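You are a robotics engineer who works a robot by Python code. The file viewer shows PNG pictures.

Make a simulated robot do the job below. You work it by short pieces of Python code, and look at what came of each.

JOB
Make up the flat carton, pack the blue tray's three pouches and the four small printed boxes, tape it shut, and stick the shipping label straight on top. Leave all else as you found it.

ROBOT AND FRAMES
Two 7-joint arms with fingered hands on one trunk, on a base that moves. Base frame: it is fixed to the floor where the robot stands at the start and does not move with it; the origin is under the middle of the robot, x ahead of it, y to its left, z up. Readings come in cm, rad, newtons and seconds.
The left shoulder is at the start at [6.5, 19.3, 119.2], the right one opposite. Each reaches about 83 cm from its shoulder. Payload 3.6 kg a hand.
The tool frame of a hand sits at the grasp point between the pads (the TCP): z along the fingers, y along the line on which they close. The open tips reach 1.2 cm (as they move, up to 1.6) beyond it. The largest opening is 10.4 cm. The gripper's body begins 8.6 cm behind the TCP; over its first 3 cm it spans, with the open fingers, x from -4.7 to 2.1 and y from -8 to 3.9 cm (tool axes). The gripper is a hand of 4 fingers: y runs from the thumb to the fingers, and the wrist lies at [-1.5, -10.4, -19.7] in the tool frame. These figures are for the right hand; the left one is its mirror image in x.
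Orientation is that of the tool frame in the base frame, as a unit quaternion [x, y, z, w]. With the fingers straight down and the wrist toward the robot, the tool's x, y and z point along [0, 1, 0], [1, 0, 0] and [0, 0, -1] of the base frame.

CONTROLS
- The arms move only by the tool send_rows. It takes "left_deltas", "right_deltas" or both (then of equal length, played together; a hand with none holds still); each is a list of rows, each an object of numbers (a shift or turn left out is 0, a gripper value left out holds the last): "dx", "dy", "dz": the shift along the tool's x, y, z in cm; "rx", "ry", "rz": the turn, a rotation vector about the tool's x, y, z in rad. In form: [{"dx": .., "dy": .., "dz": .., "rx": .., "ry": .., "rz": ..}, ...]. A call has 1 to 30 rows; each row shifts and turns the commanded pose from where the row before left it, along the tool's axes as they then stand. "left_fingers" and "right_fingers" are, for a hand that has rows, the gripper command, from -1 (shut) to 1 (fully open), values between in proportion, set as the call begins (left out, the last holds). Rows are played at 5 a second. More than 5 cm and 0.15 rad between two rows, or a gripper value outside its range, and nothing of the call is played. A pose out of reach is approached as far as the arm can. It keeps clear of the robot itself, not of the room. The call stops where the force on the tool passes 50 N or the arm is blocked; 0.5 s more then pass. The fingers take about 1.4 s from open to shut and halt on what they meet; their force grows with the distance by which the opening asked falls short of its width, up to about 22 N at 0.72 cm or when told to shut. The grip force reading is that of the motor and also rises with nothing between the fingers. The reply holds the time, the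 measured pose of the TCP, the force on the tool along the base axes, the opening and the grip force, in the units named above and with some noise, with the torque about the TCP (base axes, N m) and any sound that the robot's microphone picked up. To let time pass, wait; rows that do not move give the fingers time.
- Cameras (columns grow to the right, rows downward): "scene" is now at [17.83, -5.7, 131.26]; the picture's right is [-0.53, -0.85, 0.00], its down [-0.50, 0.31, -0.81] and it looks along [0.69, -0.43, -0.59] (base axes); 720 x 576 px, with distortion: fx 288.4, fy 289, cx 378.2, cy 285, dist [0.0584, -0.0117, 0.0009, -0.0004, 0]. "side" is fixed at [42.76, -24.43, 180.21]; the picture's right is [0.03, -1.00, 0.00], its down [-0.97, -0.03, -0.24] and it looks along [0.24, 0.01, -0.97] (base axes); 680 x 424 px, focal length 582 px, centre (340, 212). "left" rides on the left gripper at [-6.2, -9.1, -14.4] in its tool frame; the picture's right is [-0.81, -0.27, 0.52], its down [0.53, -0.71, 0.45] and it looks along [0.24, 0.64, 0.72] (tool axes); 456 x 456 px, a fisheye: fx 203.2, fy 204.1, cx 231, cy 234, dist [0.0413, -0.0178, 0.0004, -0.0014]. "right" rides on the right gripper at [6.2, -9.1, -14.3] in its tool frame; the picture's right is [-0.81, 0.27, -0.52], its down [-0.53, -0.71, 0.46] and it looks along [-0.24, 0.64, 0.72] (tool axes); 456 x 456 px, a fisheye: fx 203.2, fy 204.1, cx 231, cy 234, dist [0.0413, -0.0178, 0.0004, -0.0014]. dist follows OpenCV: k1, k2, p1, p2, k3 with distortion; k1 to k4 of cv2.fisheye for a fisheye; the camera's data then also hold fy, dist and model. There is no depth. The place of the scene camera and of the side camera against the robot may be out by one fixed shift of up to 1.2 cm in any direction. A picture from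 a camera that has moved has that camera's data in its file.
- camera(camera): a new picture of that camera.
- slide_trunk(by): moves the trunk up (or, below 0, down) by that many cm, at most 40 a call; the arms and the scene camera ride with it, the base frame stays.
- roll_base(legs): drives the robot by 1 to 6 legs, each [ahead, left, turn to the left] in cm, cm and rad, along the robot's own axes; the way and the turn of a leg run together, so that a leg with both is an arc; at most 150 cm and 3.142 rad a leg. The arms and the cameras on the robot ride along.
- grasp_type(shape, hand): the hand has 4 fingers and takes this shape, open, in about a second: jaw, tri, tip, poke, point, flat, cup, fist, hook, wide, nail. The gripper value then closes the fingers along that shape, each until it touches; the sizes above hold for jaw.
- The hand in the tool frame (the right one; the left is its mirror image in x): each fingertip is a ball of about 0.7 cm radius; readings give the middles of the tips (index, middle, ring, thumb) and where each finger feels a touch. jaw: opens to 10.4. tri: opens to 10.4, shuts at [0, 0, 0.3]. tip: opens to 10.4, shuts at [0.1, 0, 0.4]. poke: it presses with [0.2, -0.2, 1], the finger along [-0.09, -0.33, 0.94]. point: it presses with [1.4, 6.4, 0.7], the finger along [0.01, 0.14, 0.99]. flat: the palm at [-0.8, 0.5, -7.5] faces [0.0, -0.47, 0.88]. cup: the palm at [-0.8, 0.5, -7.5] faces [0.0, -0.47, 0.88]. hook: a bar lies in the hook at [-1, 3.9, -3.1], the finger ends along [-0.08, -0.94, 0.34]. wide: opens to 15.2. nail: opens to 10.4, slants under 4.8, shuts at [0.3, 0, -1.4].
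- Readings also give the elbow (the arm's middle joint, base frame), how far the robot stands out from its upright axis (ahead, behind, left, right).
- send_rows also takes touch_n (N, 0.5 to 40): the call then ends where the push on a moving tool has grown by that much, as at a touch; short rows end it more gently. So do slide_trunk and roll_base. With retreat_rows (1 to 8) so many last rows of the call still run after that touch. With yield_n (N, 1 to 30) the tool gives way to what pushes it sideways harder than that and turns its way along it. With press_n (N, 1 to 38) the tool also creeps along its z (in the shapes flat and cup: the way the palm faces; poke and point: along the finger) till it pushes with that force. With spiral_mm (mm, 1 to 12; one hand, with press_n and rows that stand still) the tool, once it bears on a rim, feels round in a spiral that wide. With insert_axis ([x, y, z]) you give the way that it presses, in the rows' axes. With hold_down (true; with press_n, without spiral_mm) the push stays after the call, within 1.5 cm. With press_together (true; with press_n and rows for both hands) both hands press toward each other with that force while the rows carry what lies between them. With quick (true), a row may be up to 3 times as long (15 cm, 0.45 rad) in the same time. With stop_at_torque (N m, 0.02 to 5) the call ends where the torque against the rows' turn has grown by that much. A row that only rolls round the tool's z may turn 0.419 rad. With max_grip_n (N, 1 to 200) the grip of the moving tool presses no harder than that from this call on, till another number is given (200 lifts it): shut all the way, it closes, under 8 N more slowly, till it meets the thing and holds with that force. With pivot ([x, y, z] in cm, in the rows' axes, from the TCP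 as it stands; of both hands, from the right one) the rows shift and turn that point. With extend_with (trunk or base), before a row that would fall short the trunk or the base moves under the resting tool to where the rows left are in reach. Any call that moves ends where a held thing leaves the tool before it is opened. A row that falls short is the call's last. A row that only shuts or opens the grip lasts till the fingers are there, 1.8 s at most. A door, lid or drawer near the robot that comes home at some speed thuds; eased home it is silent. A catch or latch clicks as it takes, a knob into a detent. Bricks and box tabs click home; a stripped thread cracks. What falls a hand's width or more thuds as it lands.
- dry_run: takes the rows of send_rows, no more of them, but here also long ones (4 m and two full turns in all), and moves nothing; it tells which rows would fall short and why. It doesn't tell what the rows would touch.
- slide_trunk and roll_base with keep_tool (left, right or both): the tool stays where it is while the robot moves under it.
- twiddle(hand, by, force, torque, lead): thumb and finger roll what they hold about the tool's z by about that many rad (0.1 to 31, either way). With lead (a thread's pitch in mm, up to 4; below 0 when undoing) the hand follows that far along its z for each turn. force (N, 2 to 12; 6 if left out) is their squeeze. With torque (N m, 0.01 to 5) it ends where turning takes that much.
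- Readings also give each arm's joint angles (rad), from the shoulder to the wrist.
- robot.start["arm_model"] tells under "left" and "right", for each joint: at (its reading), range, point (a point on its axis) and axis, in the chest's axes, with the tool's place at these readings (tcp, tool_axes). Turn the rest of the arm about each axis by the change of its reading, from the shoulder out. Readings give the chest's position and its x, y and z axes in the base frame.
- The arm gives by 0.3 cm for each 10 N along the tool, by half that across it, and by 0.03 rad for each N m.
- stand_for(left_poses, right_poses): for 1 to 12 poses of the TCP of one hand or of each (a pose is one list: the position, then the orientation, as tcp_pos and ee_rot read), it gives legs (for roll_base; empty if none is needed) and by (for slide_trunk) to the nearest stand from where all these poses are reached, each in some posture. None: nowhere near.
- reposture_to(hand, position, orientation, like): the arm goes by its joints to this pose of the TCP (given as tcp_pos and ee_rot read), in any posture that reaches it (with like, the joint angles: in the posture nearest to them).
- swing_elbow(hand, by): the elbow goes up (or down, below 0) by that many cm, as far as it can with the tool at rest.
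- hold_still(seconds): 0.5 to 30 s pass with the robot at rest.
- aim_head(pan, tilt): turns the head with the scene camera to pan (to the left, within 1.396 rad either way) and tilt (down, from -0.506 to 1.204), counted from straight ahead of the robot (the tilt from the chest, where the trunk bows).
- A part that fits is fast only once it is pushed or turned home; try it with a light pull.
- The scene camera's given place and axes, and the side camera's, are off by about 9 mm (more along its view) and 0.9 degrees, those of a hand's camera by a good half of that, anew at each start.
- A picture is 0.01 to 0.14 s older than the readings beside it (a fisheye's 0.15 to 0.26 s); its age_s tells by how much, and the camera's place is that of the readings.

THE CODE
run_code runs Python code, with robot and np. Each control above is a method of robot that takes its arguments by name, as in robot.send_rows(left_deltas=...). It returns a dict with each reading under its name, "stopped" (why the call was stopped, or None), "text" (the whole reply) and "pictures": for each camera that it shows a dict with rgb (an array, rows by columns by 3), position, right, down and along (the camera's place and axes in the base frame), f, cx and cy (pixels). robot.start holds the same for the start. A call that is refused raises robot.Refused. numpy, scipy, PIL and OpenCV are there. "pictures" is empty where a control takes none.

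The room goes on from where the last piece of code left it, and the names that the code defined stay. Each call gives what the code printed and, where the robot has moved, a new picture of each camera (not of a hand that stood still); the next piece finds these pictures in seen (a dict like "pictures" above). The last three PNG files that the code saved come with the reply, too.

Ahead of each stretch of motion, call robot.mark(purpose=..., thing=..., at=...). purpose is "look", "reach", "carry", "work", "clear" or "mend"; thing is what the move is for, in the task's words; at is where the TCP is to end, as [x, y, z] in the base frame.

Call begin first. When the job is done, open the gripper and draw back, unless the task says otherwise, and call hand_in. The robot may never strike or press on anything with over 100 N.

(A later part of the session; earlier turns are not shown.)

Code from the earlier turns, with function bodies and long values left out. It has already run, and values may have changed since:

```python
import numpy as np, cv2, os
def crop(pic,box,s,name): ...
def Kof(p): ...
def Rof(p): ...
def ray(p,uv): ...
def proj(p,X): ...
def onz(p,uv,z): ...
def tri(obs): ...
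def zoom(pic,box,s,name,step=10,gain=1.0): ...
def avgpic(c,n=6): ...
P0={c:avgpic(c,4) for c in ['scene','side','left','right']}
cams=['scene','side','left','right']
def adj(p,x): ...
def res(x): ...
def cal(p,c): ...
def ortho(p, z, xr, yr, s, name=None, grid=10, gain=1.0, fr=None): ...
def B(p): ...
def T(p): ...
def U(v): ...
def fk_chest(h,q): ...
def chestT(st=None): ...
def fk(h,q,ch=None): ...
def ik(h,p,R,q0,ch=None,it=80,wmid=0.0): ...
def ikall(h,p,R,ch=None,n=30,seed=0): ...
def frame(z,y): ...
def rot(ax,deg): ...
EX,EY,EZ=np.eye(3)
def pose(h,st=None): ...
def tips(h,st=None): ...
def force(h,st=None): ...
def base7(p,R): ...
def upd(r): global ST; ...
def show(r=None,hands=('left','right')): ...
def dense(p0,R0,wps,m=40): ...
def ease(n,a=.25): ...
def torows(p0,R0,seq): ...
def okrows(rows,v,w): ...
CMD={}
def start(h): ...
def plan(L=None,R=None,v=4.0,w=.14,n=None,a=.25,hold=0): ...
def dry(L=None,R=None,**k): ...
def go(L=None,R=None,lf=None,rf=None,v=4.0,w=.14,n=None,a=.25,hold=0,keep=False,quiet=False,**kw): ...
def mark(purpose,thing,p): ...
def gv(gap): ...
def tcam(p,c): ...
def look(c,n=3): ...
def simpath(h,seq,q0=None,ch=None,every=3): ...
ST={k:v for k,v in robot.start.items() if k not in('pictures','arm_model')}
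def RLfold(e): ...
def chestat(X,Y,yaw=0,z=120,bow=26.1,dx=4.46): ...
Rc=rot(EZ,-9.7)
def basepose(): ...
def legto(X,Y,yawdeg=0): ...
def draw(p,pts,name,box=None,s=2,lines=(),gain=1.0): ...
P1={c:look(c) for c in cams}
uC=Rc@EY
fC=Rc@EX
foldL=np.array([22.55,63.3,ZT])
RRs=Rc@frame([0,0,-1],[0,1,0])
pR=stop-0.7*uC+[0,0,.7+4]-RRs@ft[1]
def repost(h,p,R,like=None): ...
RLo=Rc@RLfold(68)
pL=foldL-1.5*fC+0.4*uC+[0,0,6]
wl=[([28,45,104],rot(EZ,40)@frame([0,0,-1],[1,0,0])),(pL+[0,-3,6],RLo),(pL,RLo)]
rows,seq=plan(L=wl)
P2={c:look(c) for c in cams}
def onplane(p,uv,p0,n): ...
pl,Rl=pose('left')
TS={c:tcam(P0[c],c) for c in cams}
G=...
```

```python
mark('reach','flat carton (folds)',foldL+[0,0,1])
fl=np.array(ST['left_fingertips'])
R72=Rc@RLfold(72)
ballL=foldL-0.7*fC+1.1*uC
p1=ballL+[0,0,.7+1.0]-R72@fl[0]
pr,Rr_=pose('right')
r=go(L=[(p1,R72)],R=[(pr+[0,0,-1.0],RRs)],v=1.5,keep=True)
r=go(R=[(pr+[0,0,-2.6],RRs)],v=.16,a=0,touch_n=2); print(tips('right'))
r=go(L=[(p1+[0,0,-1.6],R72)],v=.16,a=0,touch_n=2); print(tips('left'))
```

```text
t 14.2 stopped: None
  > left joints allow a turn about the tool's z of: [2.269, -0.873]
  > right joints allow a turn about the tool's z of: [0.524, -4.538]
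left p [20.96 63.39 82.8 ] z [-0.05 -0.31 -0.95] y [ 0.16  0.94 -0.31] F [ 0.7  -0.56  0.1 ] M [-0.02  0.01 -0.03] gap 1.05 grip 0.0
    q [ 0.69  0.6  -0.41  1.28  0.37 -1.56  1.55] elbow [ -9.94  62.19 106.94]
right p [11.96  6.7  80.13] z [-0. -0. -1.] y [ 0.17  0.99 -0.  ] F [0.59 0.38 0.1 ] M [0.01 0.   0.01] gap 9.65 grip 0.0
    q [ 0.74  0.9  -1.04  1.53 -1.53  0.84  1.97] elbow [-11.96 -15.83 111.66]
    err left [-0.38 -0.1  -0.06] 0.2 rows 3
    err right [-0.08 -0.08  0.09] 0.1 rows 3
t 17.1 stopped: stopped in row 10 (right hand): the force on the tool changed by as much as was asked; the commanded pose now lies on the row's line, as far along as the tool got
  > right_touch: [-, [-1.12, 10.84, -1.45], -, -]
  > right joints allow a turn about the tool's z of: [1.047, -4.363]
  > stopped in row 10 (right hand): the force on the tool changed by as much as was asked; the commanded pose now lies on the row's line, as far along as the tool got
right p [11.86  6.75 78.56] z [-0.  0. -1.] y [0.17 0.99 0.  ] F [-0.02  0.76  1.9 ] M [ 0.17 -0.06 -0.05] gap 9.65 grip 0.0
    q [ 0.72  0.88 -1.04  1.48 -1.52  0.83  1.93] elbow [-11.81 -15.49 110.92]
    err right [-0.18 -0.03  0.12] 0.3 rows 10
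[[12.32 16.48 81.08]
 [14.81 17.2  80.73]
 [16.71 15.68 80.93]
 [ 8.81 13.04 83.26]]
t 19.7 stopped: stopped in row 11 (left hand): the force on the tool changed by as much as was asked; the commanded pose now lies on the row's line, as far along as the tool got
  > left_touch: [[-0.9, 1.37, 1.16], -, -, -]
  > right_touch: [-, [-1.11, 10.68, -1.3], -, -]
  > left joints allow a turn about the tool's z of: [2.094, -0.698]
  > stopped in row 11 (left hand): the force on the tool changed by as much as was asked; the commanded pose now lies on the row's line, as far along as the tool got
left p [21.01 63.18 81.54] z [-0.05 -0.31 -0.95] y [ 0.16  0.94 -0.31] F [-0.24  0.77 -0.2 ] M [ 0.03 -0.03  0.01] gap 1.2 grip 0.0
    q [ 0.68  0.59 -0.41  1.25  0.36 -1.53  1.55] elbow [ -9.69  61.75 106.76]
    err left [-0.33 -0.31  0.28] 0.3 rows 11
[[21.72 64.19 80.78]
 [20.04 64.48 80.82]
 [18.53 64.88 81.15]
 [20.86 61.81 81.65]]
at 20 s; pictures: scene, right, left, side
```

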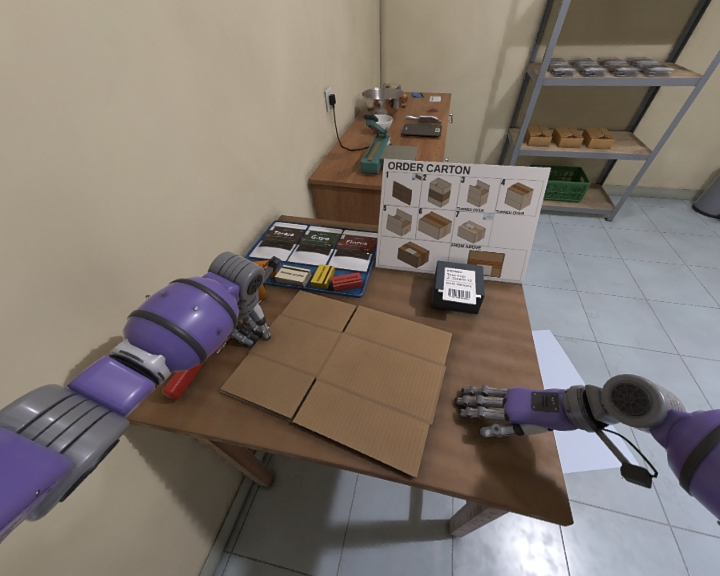

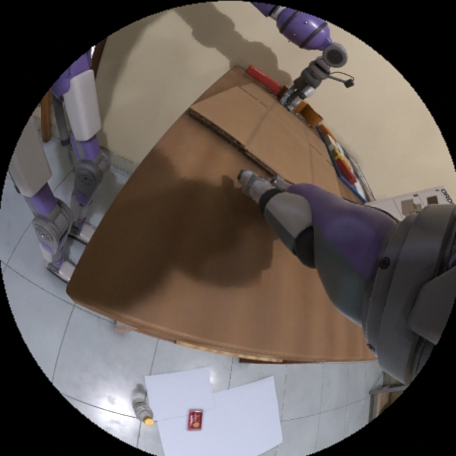

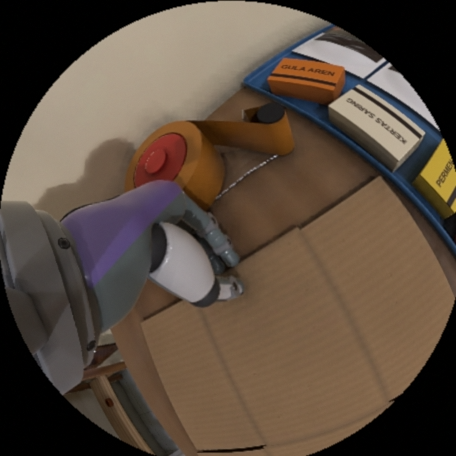

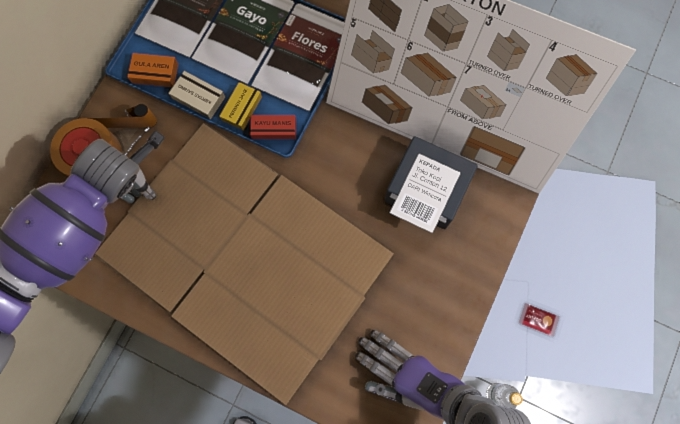

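```python
ZT=80.05
mark('work','flat carton (push the folds together)',foldL-3.5*uC+[0,0,1])
fl=np.array([[-0.53,1.3,.38],[1.17,1.29,.33]])
b0=tips('left')[0].copy(); b0[2]=80.86
R63=Rc@RLfold(63)
def Lball(b,R): return (b-R@fl[0],R)
r=go(L=[Lball(b0-2.5*uC,R63)],v=.7,w=.05,keep=True); print(tips('left'))
r=go(L=[Lball(b0-4.6*uC,R63)],v=.14,a=0,touch_n=4); print(tips('left')); print(tips('right')); show(None,['right'])
P3={c:look(c) for c in cams}
zoom(P3['left'],(150,180,370,360),6,'a.png',gain=1.3)
zoom(P3['right'],(160,70,340,230),7,'b.png',gain=1.5)
```

```text
t 21.1 stopped: None
  > right_touch: [-, [-0.93, 10.55, -1.27], -, -]
  > left joints allow a turn about the tool's z of: [2.094, -0.698]
left p [20.72 61.01 81.81] z [-0.08 -0.45 -0.89] y [ 0.15  0.88 -0.45] F [ 0.39  1.06 -0.4 ] M [ 0.01 -0.    0.01] gap 1.19 grip 0.2
    q [ 0.68  0.57 -0.35  1.23  0.48 -1.55  1.49] elbow [ -9.51  61.47 106.33]
    err left [0.11 0.16 0.02] 0.2 rows 5
[[21.41 61.89 80.88]
 [19.73 62.19 80.93]
 [18.23 62.63 81.24]
 [20.58 59.67 82.13]]
t 24.4 stopped: stopped in row 14 (left hand): the force on the tool changed by as much as was asked; the commanded pose now lies on the row's line, as far along as the tool got
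  > left_touch: [[-0.61, 1.0, 0.9], [1.33, 1.01, 1.08], -, -]
  > right_touch: [-, [-0.76, 11.1, -1.94], -, -]
  > left joints allow a turn about the tool's z of: [2.094, -0.873]
  > stopped in row 14 (left hand): the force on the tool changed by as much as was asked; the commanded pose now lies on the row's line, as far along as the tool got
left p [20.35 59.73 81.92] z [-0.08 -0.45 -0.89] y [ 0.15  0.88 -0.45] F [0.39 2.49 0.1 ] M [ 0.04 -0.05 -0.03] gap 1.2 grip 0.1
    q [ 0.67  0.56 -0.35  1.28  0.47 -1.57  1.52] elbow [ -9.88  61.05 106.21]
    err left [0.1  0.95 0.13] 0.1 rows 15
[[21.04 60.61 80.99]
 [19.37 60.91 81.04]
 [17.86 61.36 81.35]
 [20.21 58.39 82.24]]
[[12.28 16.25 80.97]
 [14.79 16.74 80.55]
 [16.68 15.49 80.84]
 [ 8.92 12.74 83.21]]
right p [11.92  6.51 78.46] z [ 0.  0. -1.] y [0.16 0.99 0.  ] F [ 0.08 -3.27  0.7 ] M [0.12 0.01 0.  ] gap 9.65 grip 0.1
    q [ 0.72  0.88 -1.03  1.48 -1.51  0.83  1.91] elbow [-11.8  -15.42 110.92]
at 24 s; pictures: scene, left, side, a.png, b.png
```

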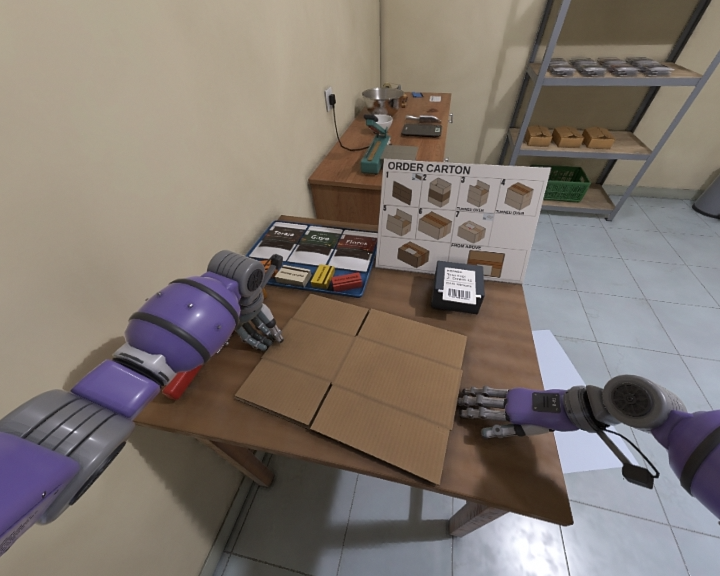

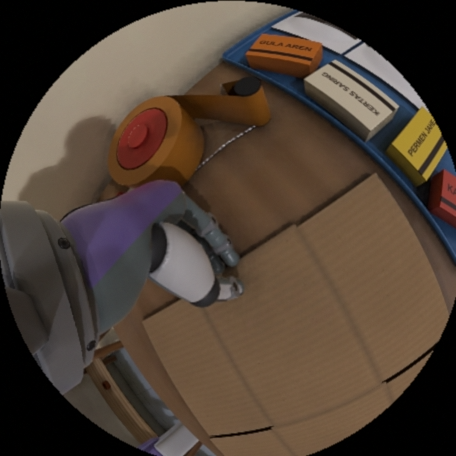

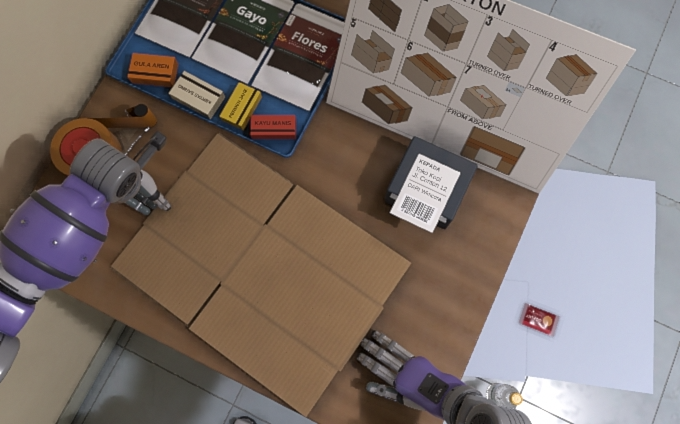

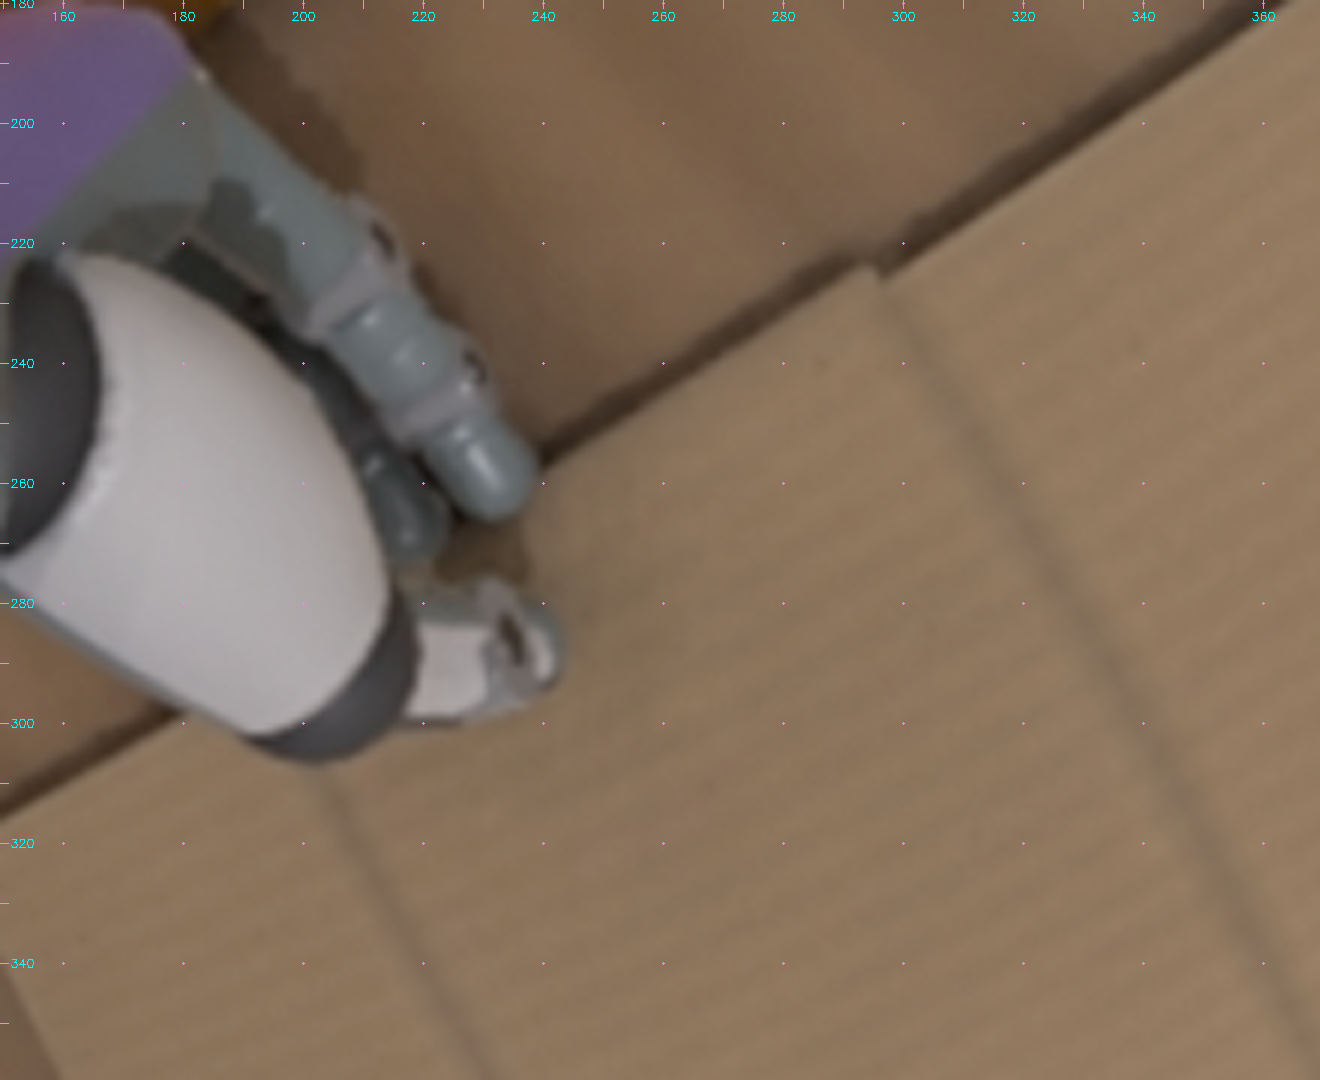

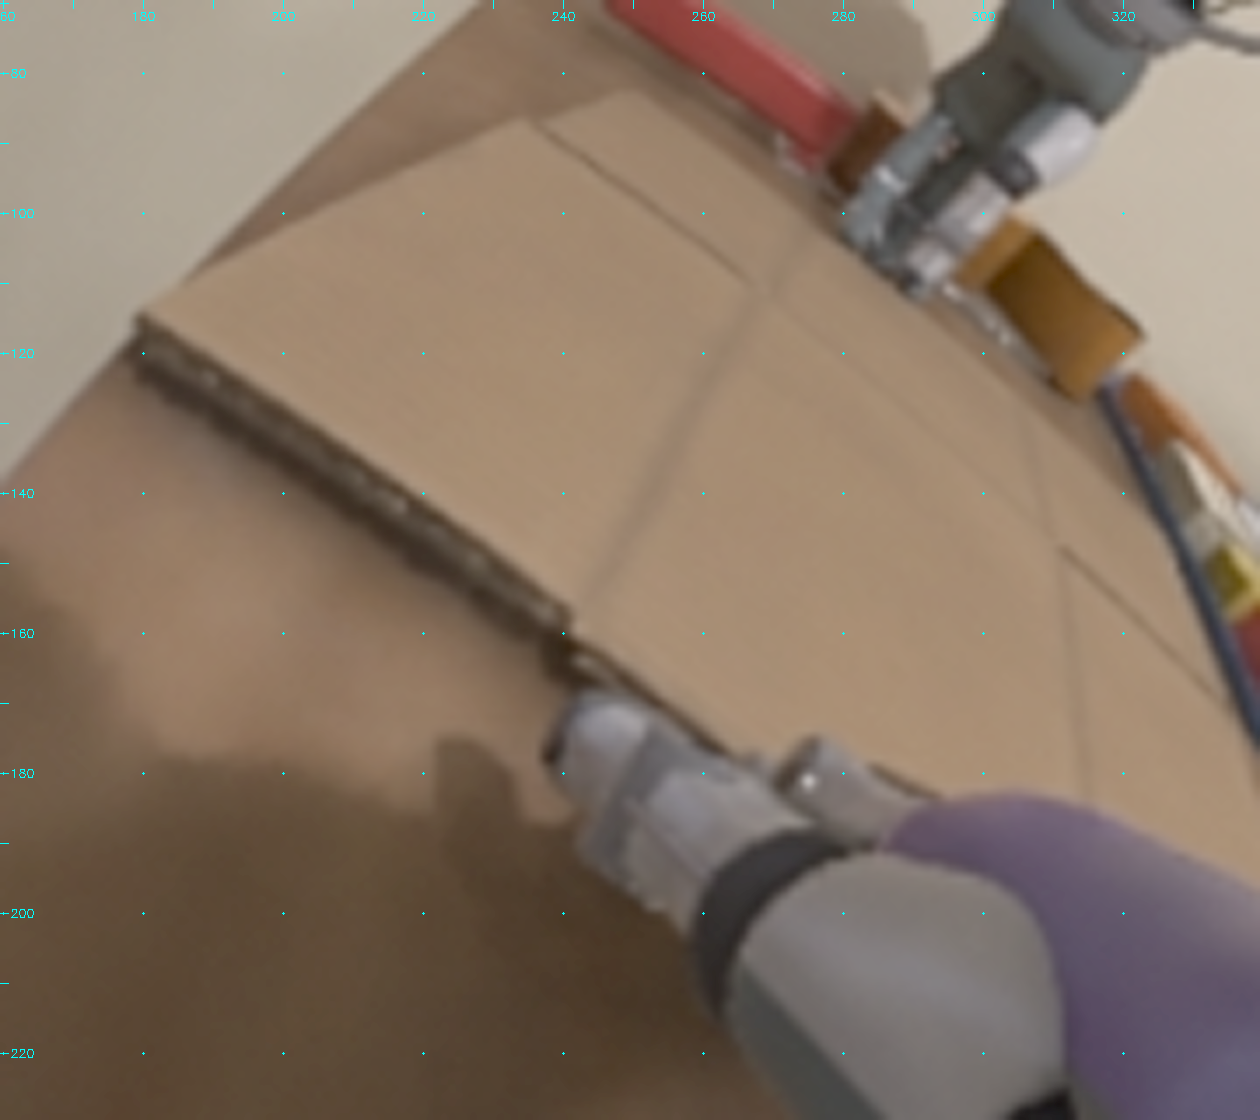

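```python
b1=tips('left')[0].copy()
r=go(L=[Lball(b1+.35*uC+[0,0,-.12],R63),Lball(b1+.3*uC+[0,0,-.3],R63)],v=.3,a=0,keep=True); print(tips('left')[:2])
r=go(L=[Lball(b1-1.2*uC+[0,0,-.3],R63)],v=.12,a=0,touch_n=6); print(tips('left')); print(tips('right')); show(None,['right'])
```

```text
t 25.5 stopped: None
  > left_touch: [[-0.68, 1.03, 1.05], [0.8, 1.62, 0.87], -, -]
  > right_touch: [-, [-1.07, 10.81, -1.64], -, -]
  > left joints allow a turn about the tool's z of: [2.094, -0.698]
left p [20.63 59.93 81.6 ] z [-0.07 -0.45 -0.89] y [ 0.15  0.88 -0.45] F [ 0.7  -0.56  2.6 ] M [ 0.    0.01 -0.05] gap 1.2 grip 0.0
    q [ 0.67  0.56 -0.35  1.26  0.47 -1.56  1.51] elbow [ -9.88  61.05 106.21]
    err left [ 0.22 -0.1  -0.02] 0.2 rows 3
[[21.32 60.71 80.8 ]
 [19.7  61.03 80.79]]
t 27.6 stopped: stopped in row 8 (left hand): the force on the tool changed by as much as was asked; the commanded pose now lies on the row's line, as far along as the tool got
  > left_touch: [[-0.58, 1.18, 1.11], [1.17, 0.82, 0.84], -, -]
  > right_touch: [-, [-0.77, 11.08, -1.7], -, -]
  > left joints allow a turn about the tool's z of: [2.094, -0.873]
  > stopped in row 8 (left hand): the force on the tool changed by as much as was asked; the commanded pose now lies on the row's line, as far along as the tool got
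left p [20.51 59.68 81.71] z [-0.07 -0.44 -0.9 ] y [ 0.15  0.88 -0.44] F [-0.22  3.09  2.9 ] M [ 0.04 -0.02  0.04] gap 1.09 grip 0.0
    q [ 0.66  0.56 -0.35  1.27  0.46 -1.57  1.52] elbow [ -9.88  60.99 106.09]
    err left [0.36 1.13 0.09] 0.7 rows 13
[[21.33 60.58 80.83]
 [19.64 60.78 80.78]
 [18.02 61.31 81.14]
 [20.37 58.34 82.02]]
[[12.16 16.32 81.22]
 [14.53 16.68 80.73]
 [16.56 15.55 81.11]
 [ 8.79 12.78 83.42]]
right p [11.81  6.6  78.61] z [ 0.01  0.01 -1.  ] y [0.16 0.99 0.01] F [-0.47 -2.09 -0.6 ] M [ 0.06 -0.01 -0.02] gap 9.65 grip 0.1
    q [ 0.71  0.88 -1.03  1.48 -1.5   0.83  1.9 ] elbow [-11.43 -15.67 110.9 ]
at 28 s; pictures: scene, side
```

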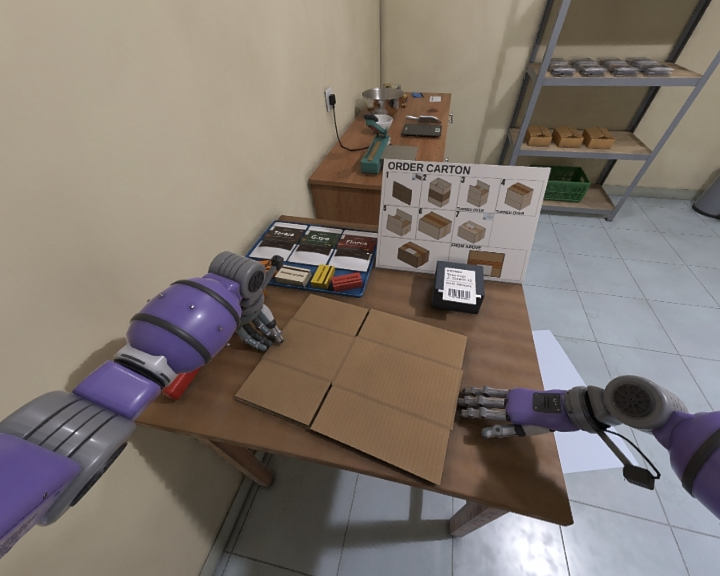

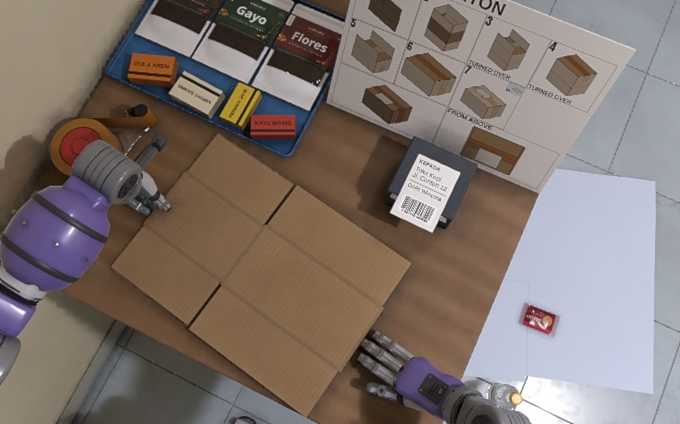

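```python
b2=tips('left')[:2].mean(0)+0.85*fC; b2[2]=80.75
def arcpt(h,d):
    L=43-d; return b2-(43-np.sqrt(L*L-h*h))*uC+[0,0,h]
mark('work','flat carton (open it)',arcpt(7,1.1))
r=go(L=[Lball(arcpt(h,d),R63) for h,d in [(0.05,.35),(.8,.6),(3,.8),(7,1.15)]],v=.7,a=.3,keep=True,touch_n=16); print(tips('left')); print(tips('right')); show(None,['right'])
P3={c:look(c) for c in cams}
zoom(P3['scene'],(200,260,520,500),4,'a.png',gain=1.3)
zoom(P3['right'],(140,40,360,230),6,'b.png',gain=1.5)
```

```text
t 31.4 stopped: None
  > right_touch: [-, [-1.15, 10.61, -1.3], -, -]
  > left joints allow a turn about the tool's z of: [2.618, -1.222]
left p [20.24 57.89 88.56] z [-0.08 -0.46 -0.89] y [ 0.15  0.87 -0.47] F [-0.23 -0.22 -0.6 ] M [-0.    0.01  0.01] gap 1.2 grip 0.0
    q [ 0.69  0.58 -0.31  1.47  0.51 -1.79  1.56] elbow [ -9.56  61.76 107.07]
    err left [-0.11 -0.05 -0.12] 0.8 rows 14
[[21.05 58.76 87.65]
 [19.37 58.98 87.62]
 [17.75 59.52 87.99]
 [20.09 56.56 88.9 ]]
[[12.22 16.35 81.18]
 [14.63 16.87 80.74]
 [16.61 15.58 81.06]
 [ 8.84 12.83 83.4 ]]
right p [11.84  6.63 78.61] z [ 0.01  0.01 -1.  ] y [0.16 0.99 0.01] F [-0.75  0.43  0.7 ] M [ 0.1   0.01 -0.01] gap 9.65 grip 0.0
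    q [ 0.71  0.88 -1.03  1.48 -1.5   0.83  1.9 ] elbow [-11.43 -15.67 110.9 ]
at 31 s; pictures: scene, left, side, a.png, b.png
```

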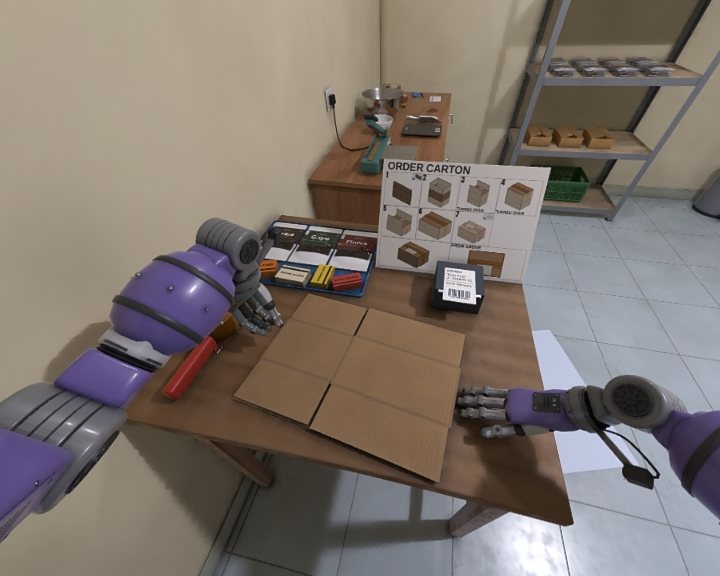

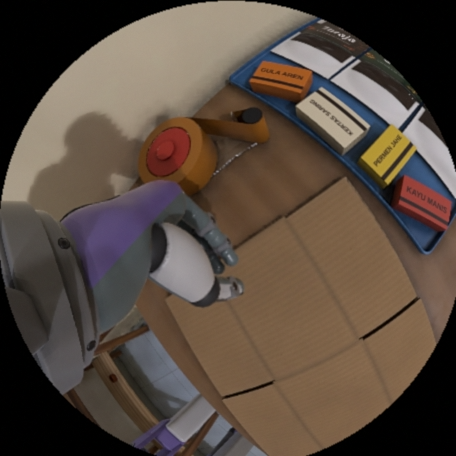

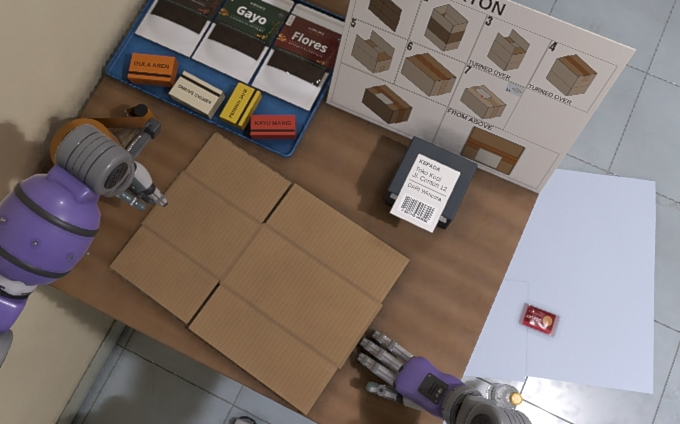

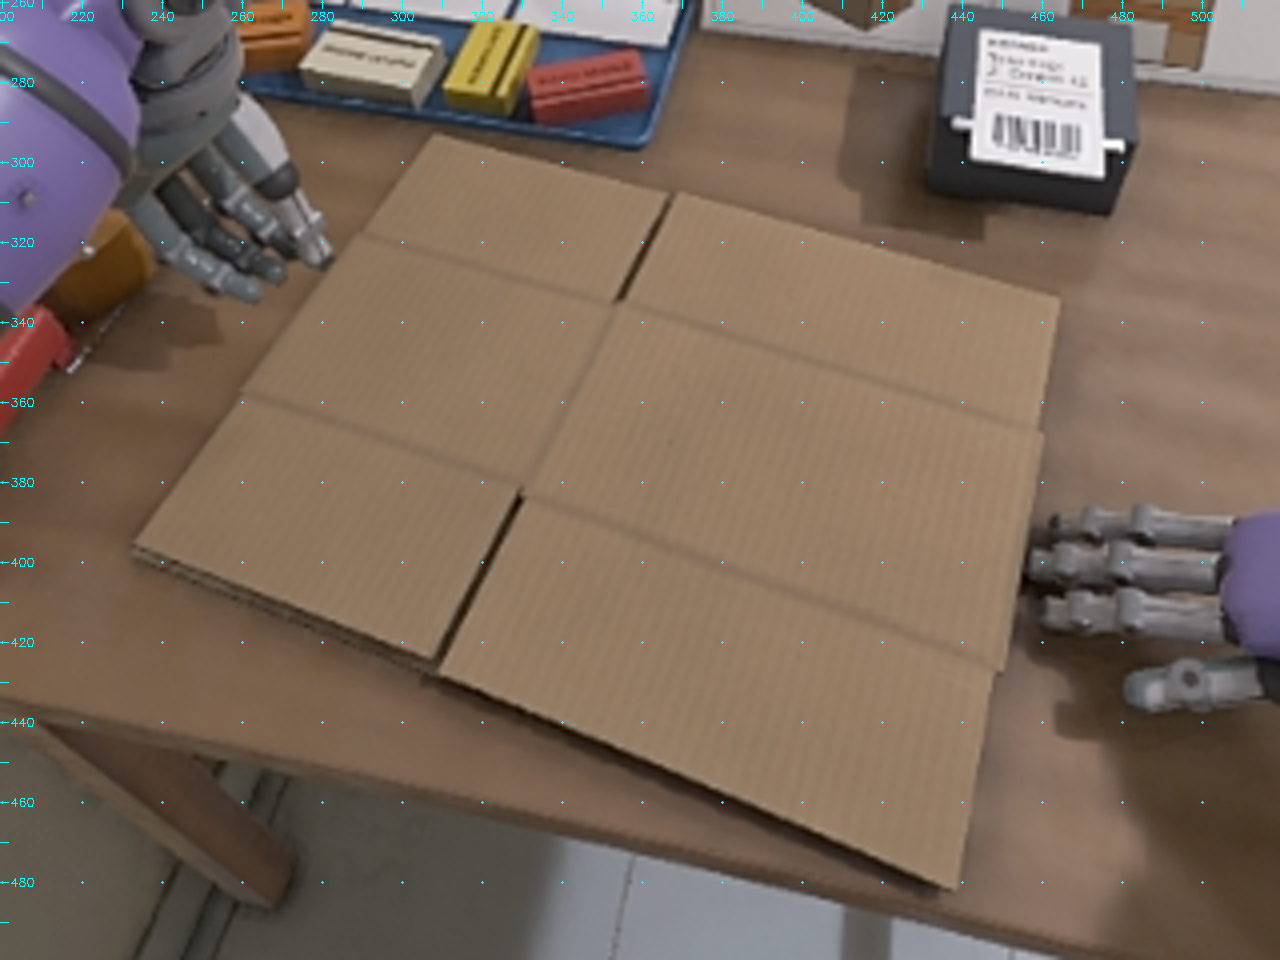

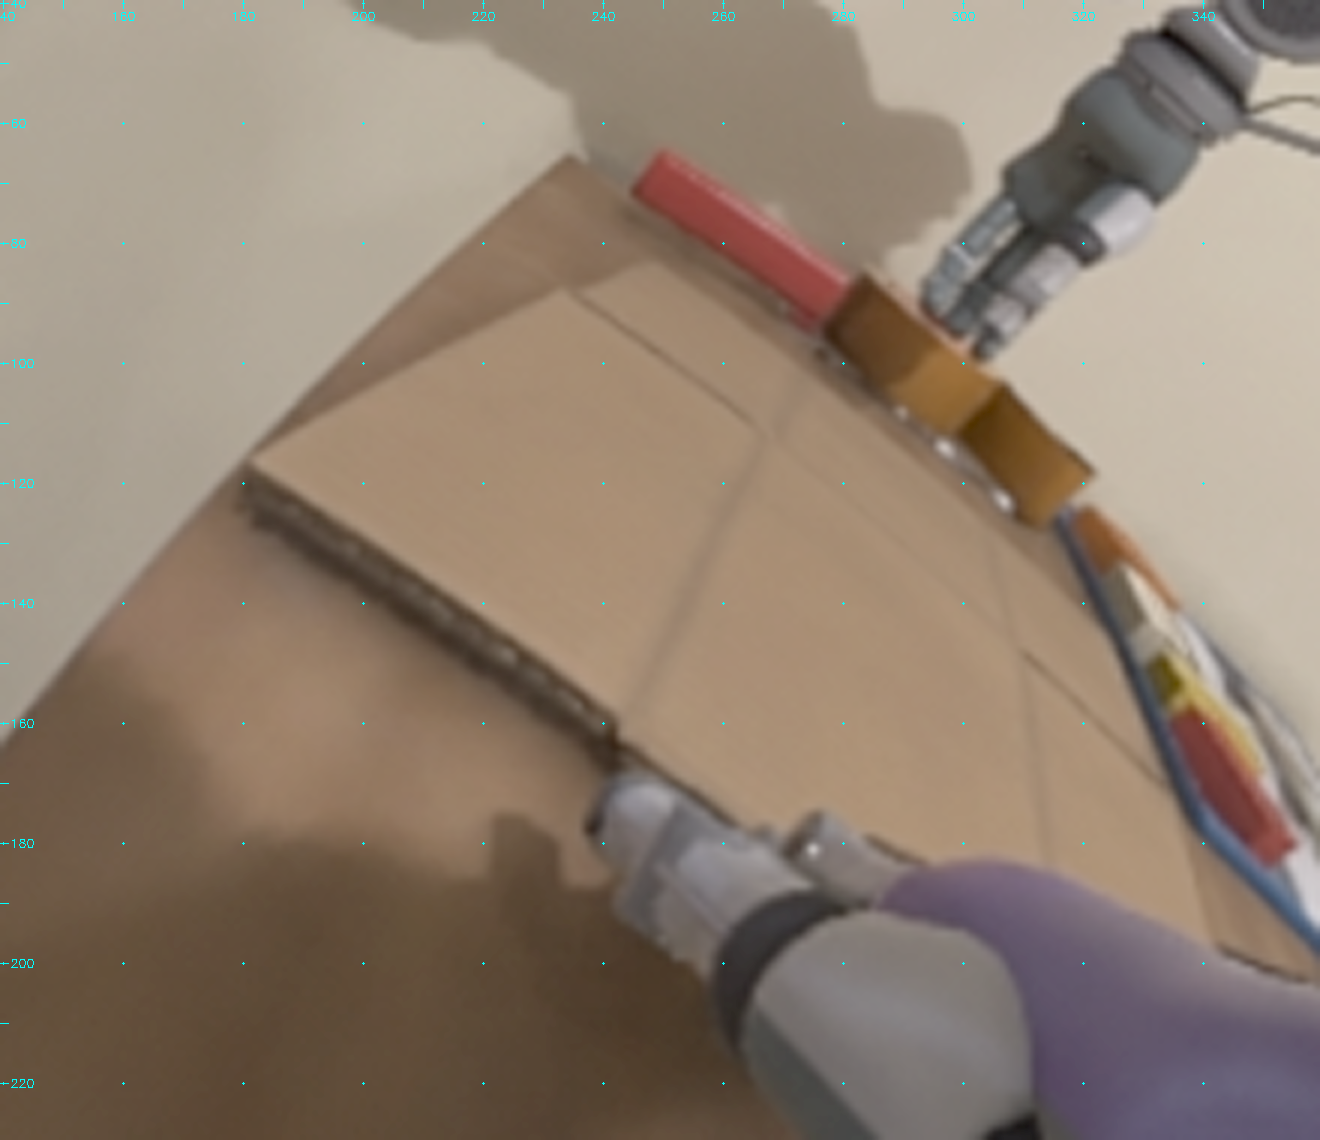

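```python
CMD.clear()
mark('mend','flat carton (slide it to the table edge)',[17,41,81.8])
bl=b2.copy(); bl[2]=80.9
pr,Rr_=pose('right')
r=go(L=[Lball(bl+1.0*uC+[0,0,2],R63),Lball(bl+1.0*uC+[0,0,.2],R63),Lball(bl-.1*uC,R63)],R=[(pr+[0,0,.55],RRs)],v=1.6,keep=True)
print(tips('left')[:2],tips('right')[1])
c0=np.array([18.4,38.7,0]); c1=np.array([17.5,19.0,0])
def rigid(p,R,c0,c1,deg):
    def f(s):
        Rz=rot(EZ,deg*s); return c0+(c1-c0)*s+Rz@(p-c0),Rz@R
    return f
fL=rigid(*CMD['left'],c0,c1,9.7); fR=rigid(*CMD['right'],c0,c1,9.7)
dry(L=fL,R=fR,v=1.6);
```

```text
t 33.3 stopped: None
  > left_touch: [[-0.6, 1.05, 0.76], [1.02, 0.98, 0.9], -, -]
  > right_touch: [-, [-0.74, 11.36, -1.8], -, -]
  > left joints allow a turn about the tool's z of: [2.094, -0.873]
  > right joints allow a turn about the tool's z of: [0.524, -4.363]
left p [20.81 59.76 81.89] z [-0.08 -0.45 -0.89] y [ 0.15  0.88 -0.45] F [0.41 3.16 1.5 ] M [ 0.01  0.03 -0.03] gap 1.24 grip 0.2
    q [ 0.67  0.55 -0.33  1.26  0.45 -1.57  1.5 ] elbow [ -9.72  60.48 106.27]
right p [11.87  6.53 78.99] z [-0.  0. -1.] y [0.17 0.99 0.  ] F [ 0.2  -2.33  0.8 ] M [ 0.11 -0.03 -0.05] gap 9.65 grip 0.0
    q [ 0.72  0.89 -1.04  1.5  -1.52  0.84  1.94] elbow [-11.48 -15.77 111.08]
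    err left [0.19 0.2  0.06] 0.2 rows 7
    err right [ 0.03 -0.09 -0.17] 0.2 rows 7
[[21.61 60.63 80.88]
 [19.95 60.86 80.96]] [14.71 16.78 80.93]
17 rows: every row is in reach
left fingertips at the last pose, as now bent (base frame): [[58.2, -6.7, 80.8], [56.6, -6.1, 80.8], [55.2, -5.2, 81.1], [56.6, -8.7, 82.2]]
right fingertips at the last pose, as now bent (base frame): [[37.8, -47.0, 81.6], [40.3, -47.1, 81.0], [41.8, -48.8, 81.4], [33.6, -49.4, 83.8]]
at 33 s; pictures: scene, right, left, side
```

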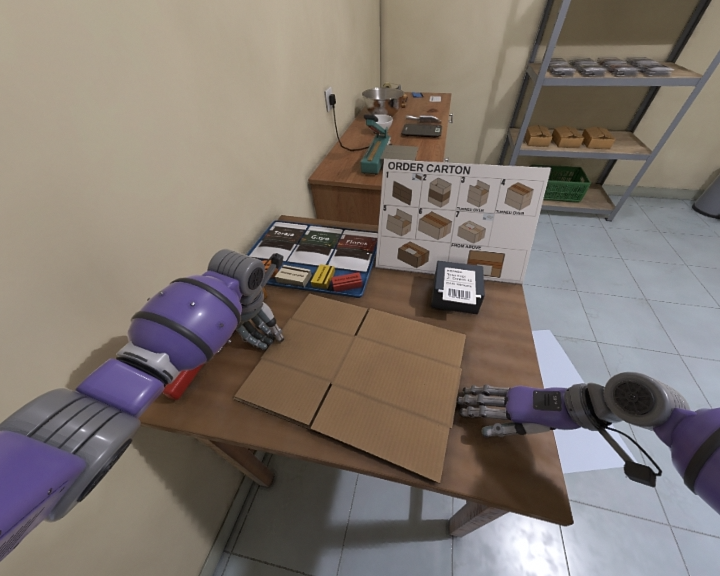

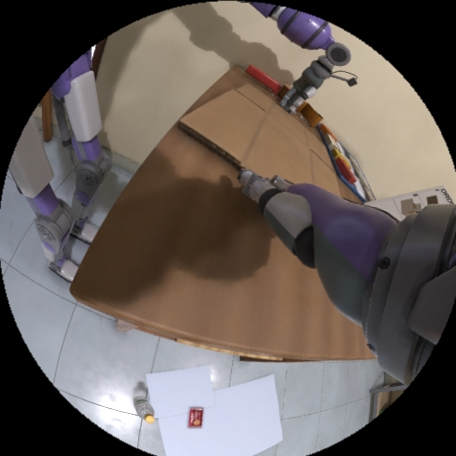

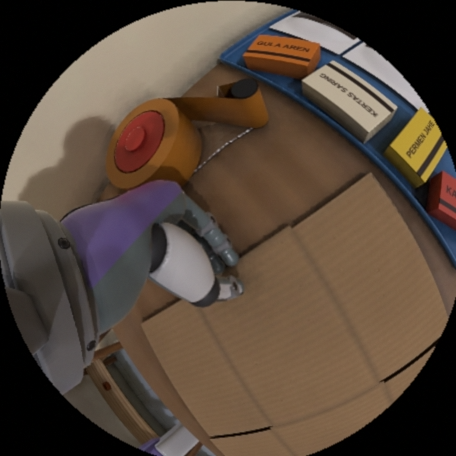

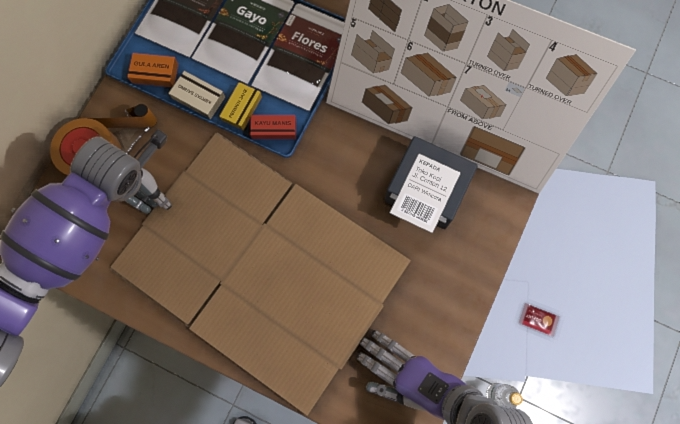

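```python
r=go(L=fL,R=fR,v=1.6,keep=True)
print(tips('left')[:2],tips('right')[1])
P3={c:look(c) for c in cams}
ortho(P3['side'],80.7,(-5,45),(-15,55),18,'a.png',grid=5);
ortho(P3['scene'],80.7,(-5,45),(-15,55),18,'b.png',grid=5);
```

```text
t 37.3 stopped: None
  > left_touch: [[-0.57, 0.88, 0.85], [1.16, 0.82, 0.91], -, -]
  > right_touch: [-, [-0.76, 11.32, -1.72], -, -]
  > left joints allow a turn about the tool's z of: [1.92, -1.222]
  > right joints allow a turn about the tool's z of: [1.047, 0.0]
left p [16.21 40.06 81.74] z [ 0.01 -0.45 -0.89] y [ 0.    0.89 -0.45] F [0.36 3.03 0.7 ] M [0.04 0.04 0.  ] gap 1.14 grip 0.2
    q [ 0.56  0.26 -0.5   1.58  0.23 -1.83  2.02] elbow [-11.29  52.12 101.53]
right p [ 16.49 -13.73  79.1 ] z [ 0.  0. -1.] y [0. 1. 0.] F [-0.26 -2.77 -0.4 ] M [0.02 0.03 0.01] gap 9.65 grip 0.1
    q [ 1.07  0.64 -0.95  0.24 -1.29  1.45  0.89] elbow [ -2.39  -9.52 113.37]
    err left [ 0.04  0.13 -0.09] 0.4 rows 17
    err right [ 0.05 -0.01 -0.06] 0.3 rows 17
[[16.8  41.05 80.81]
 [14.98 41.02 80.75]] [17.65 -3.27 81.05]
at 37 s; pictures: scene, right, left, side, a.png, b.png
```

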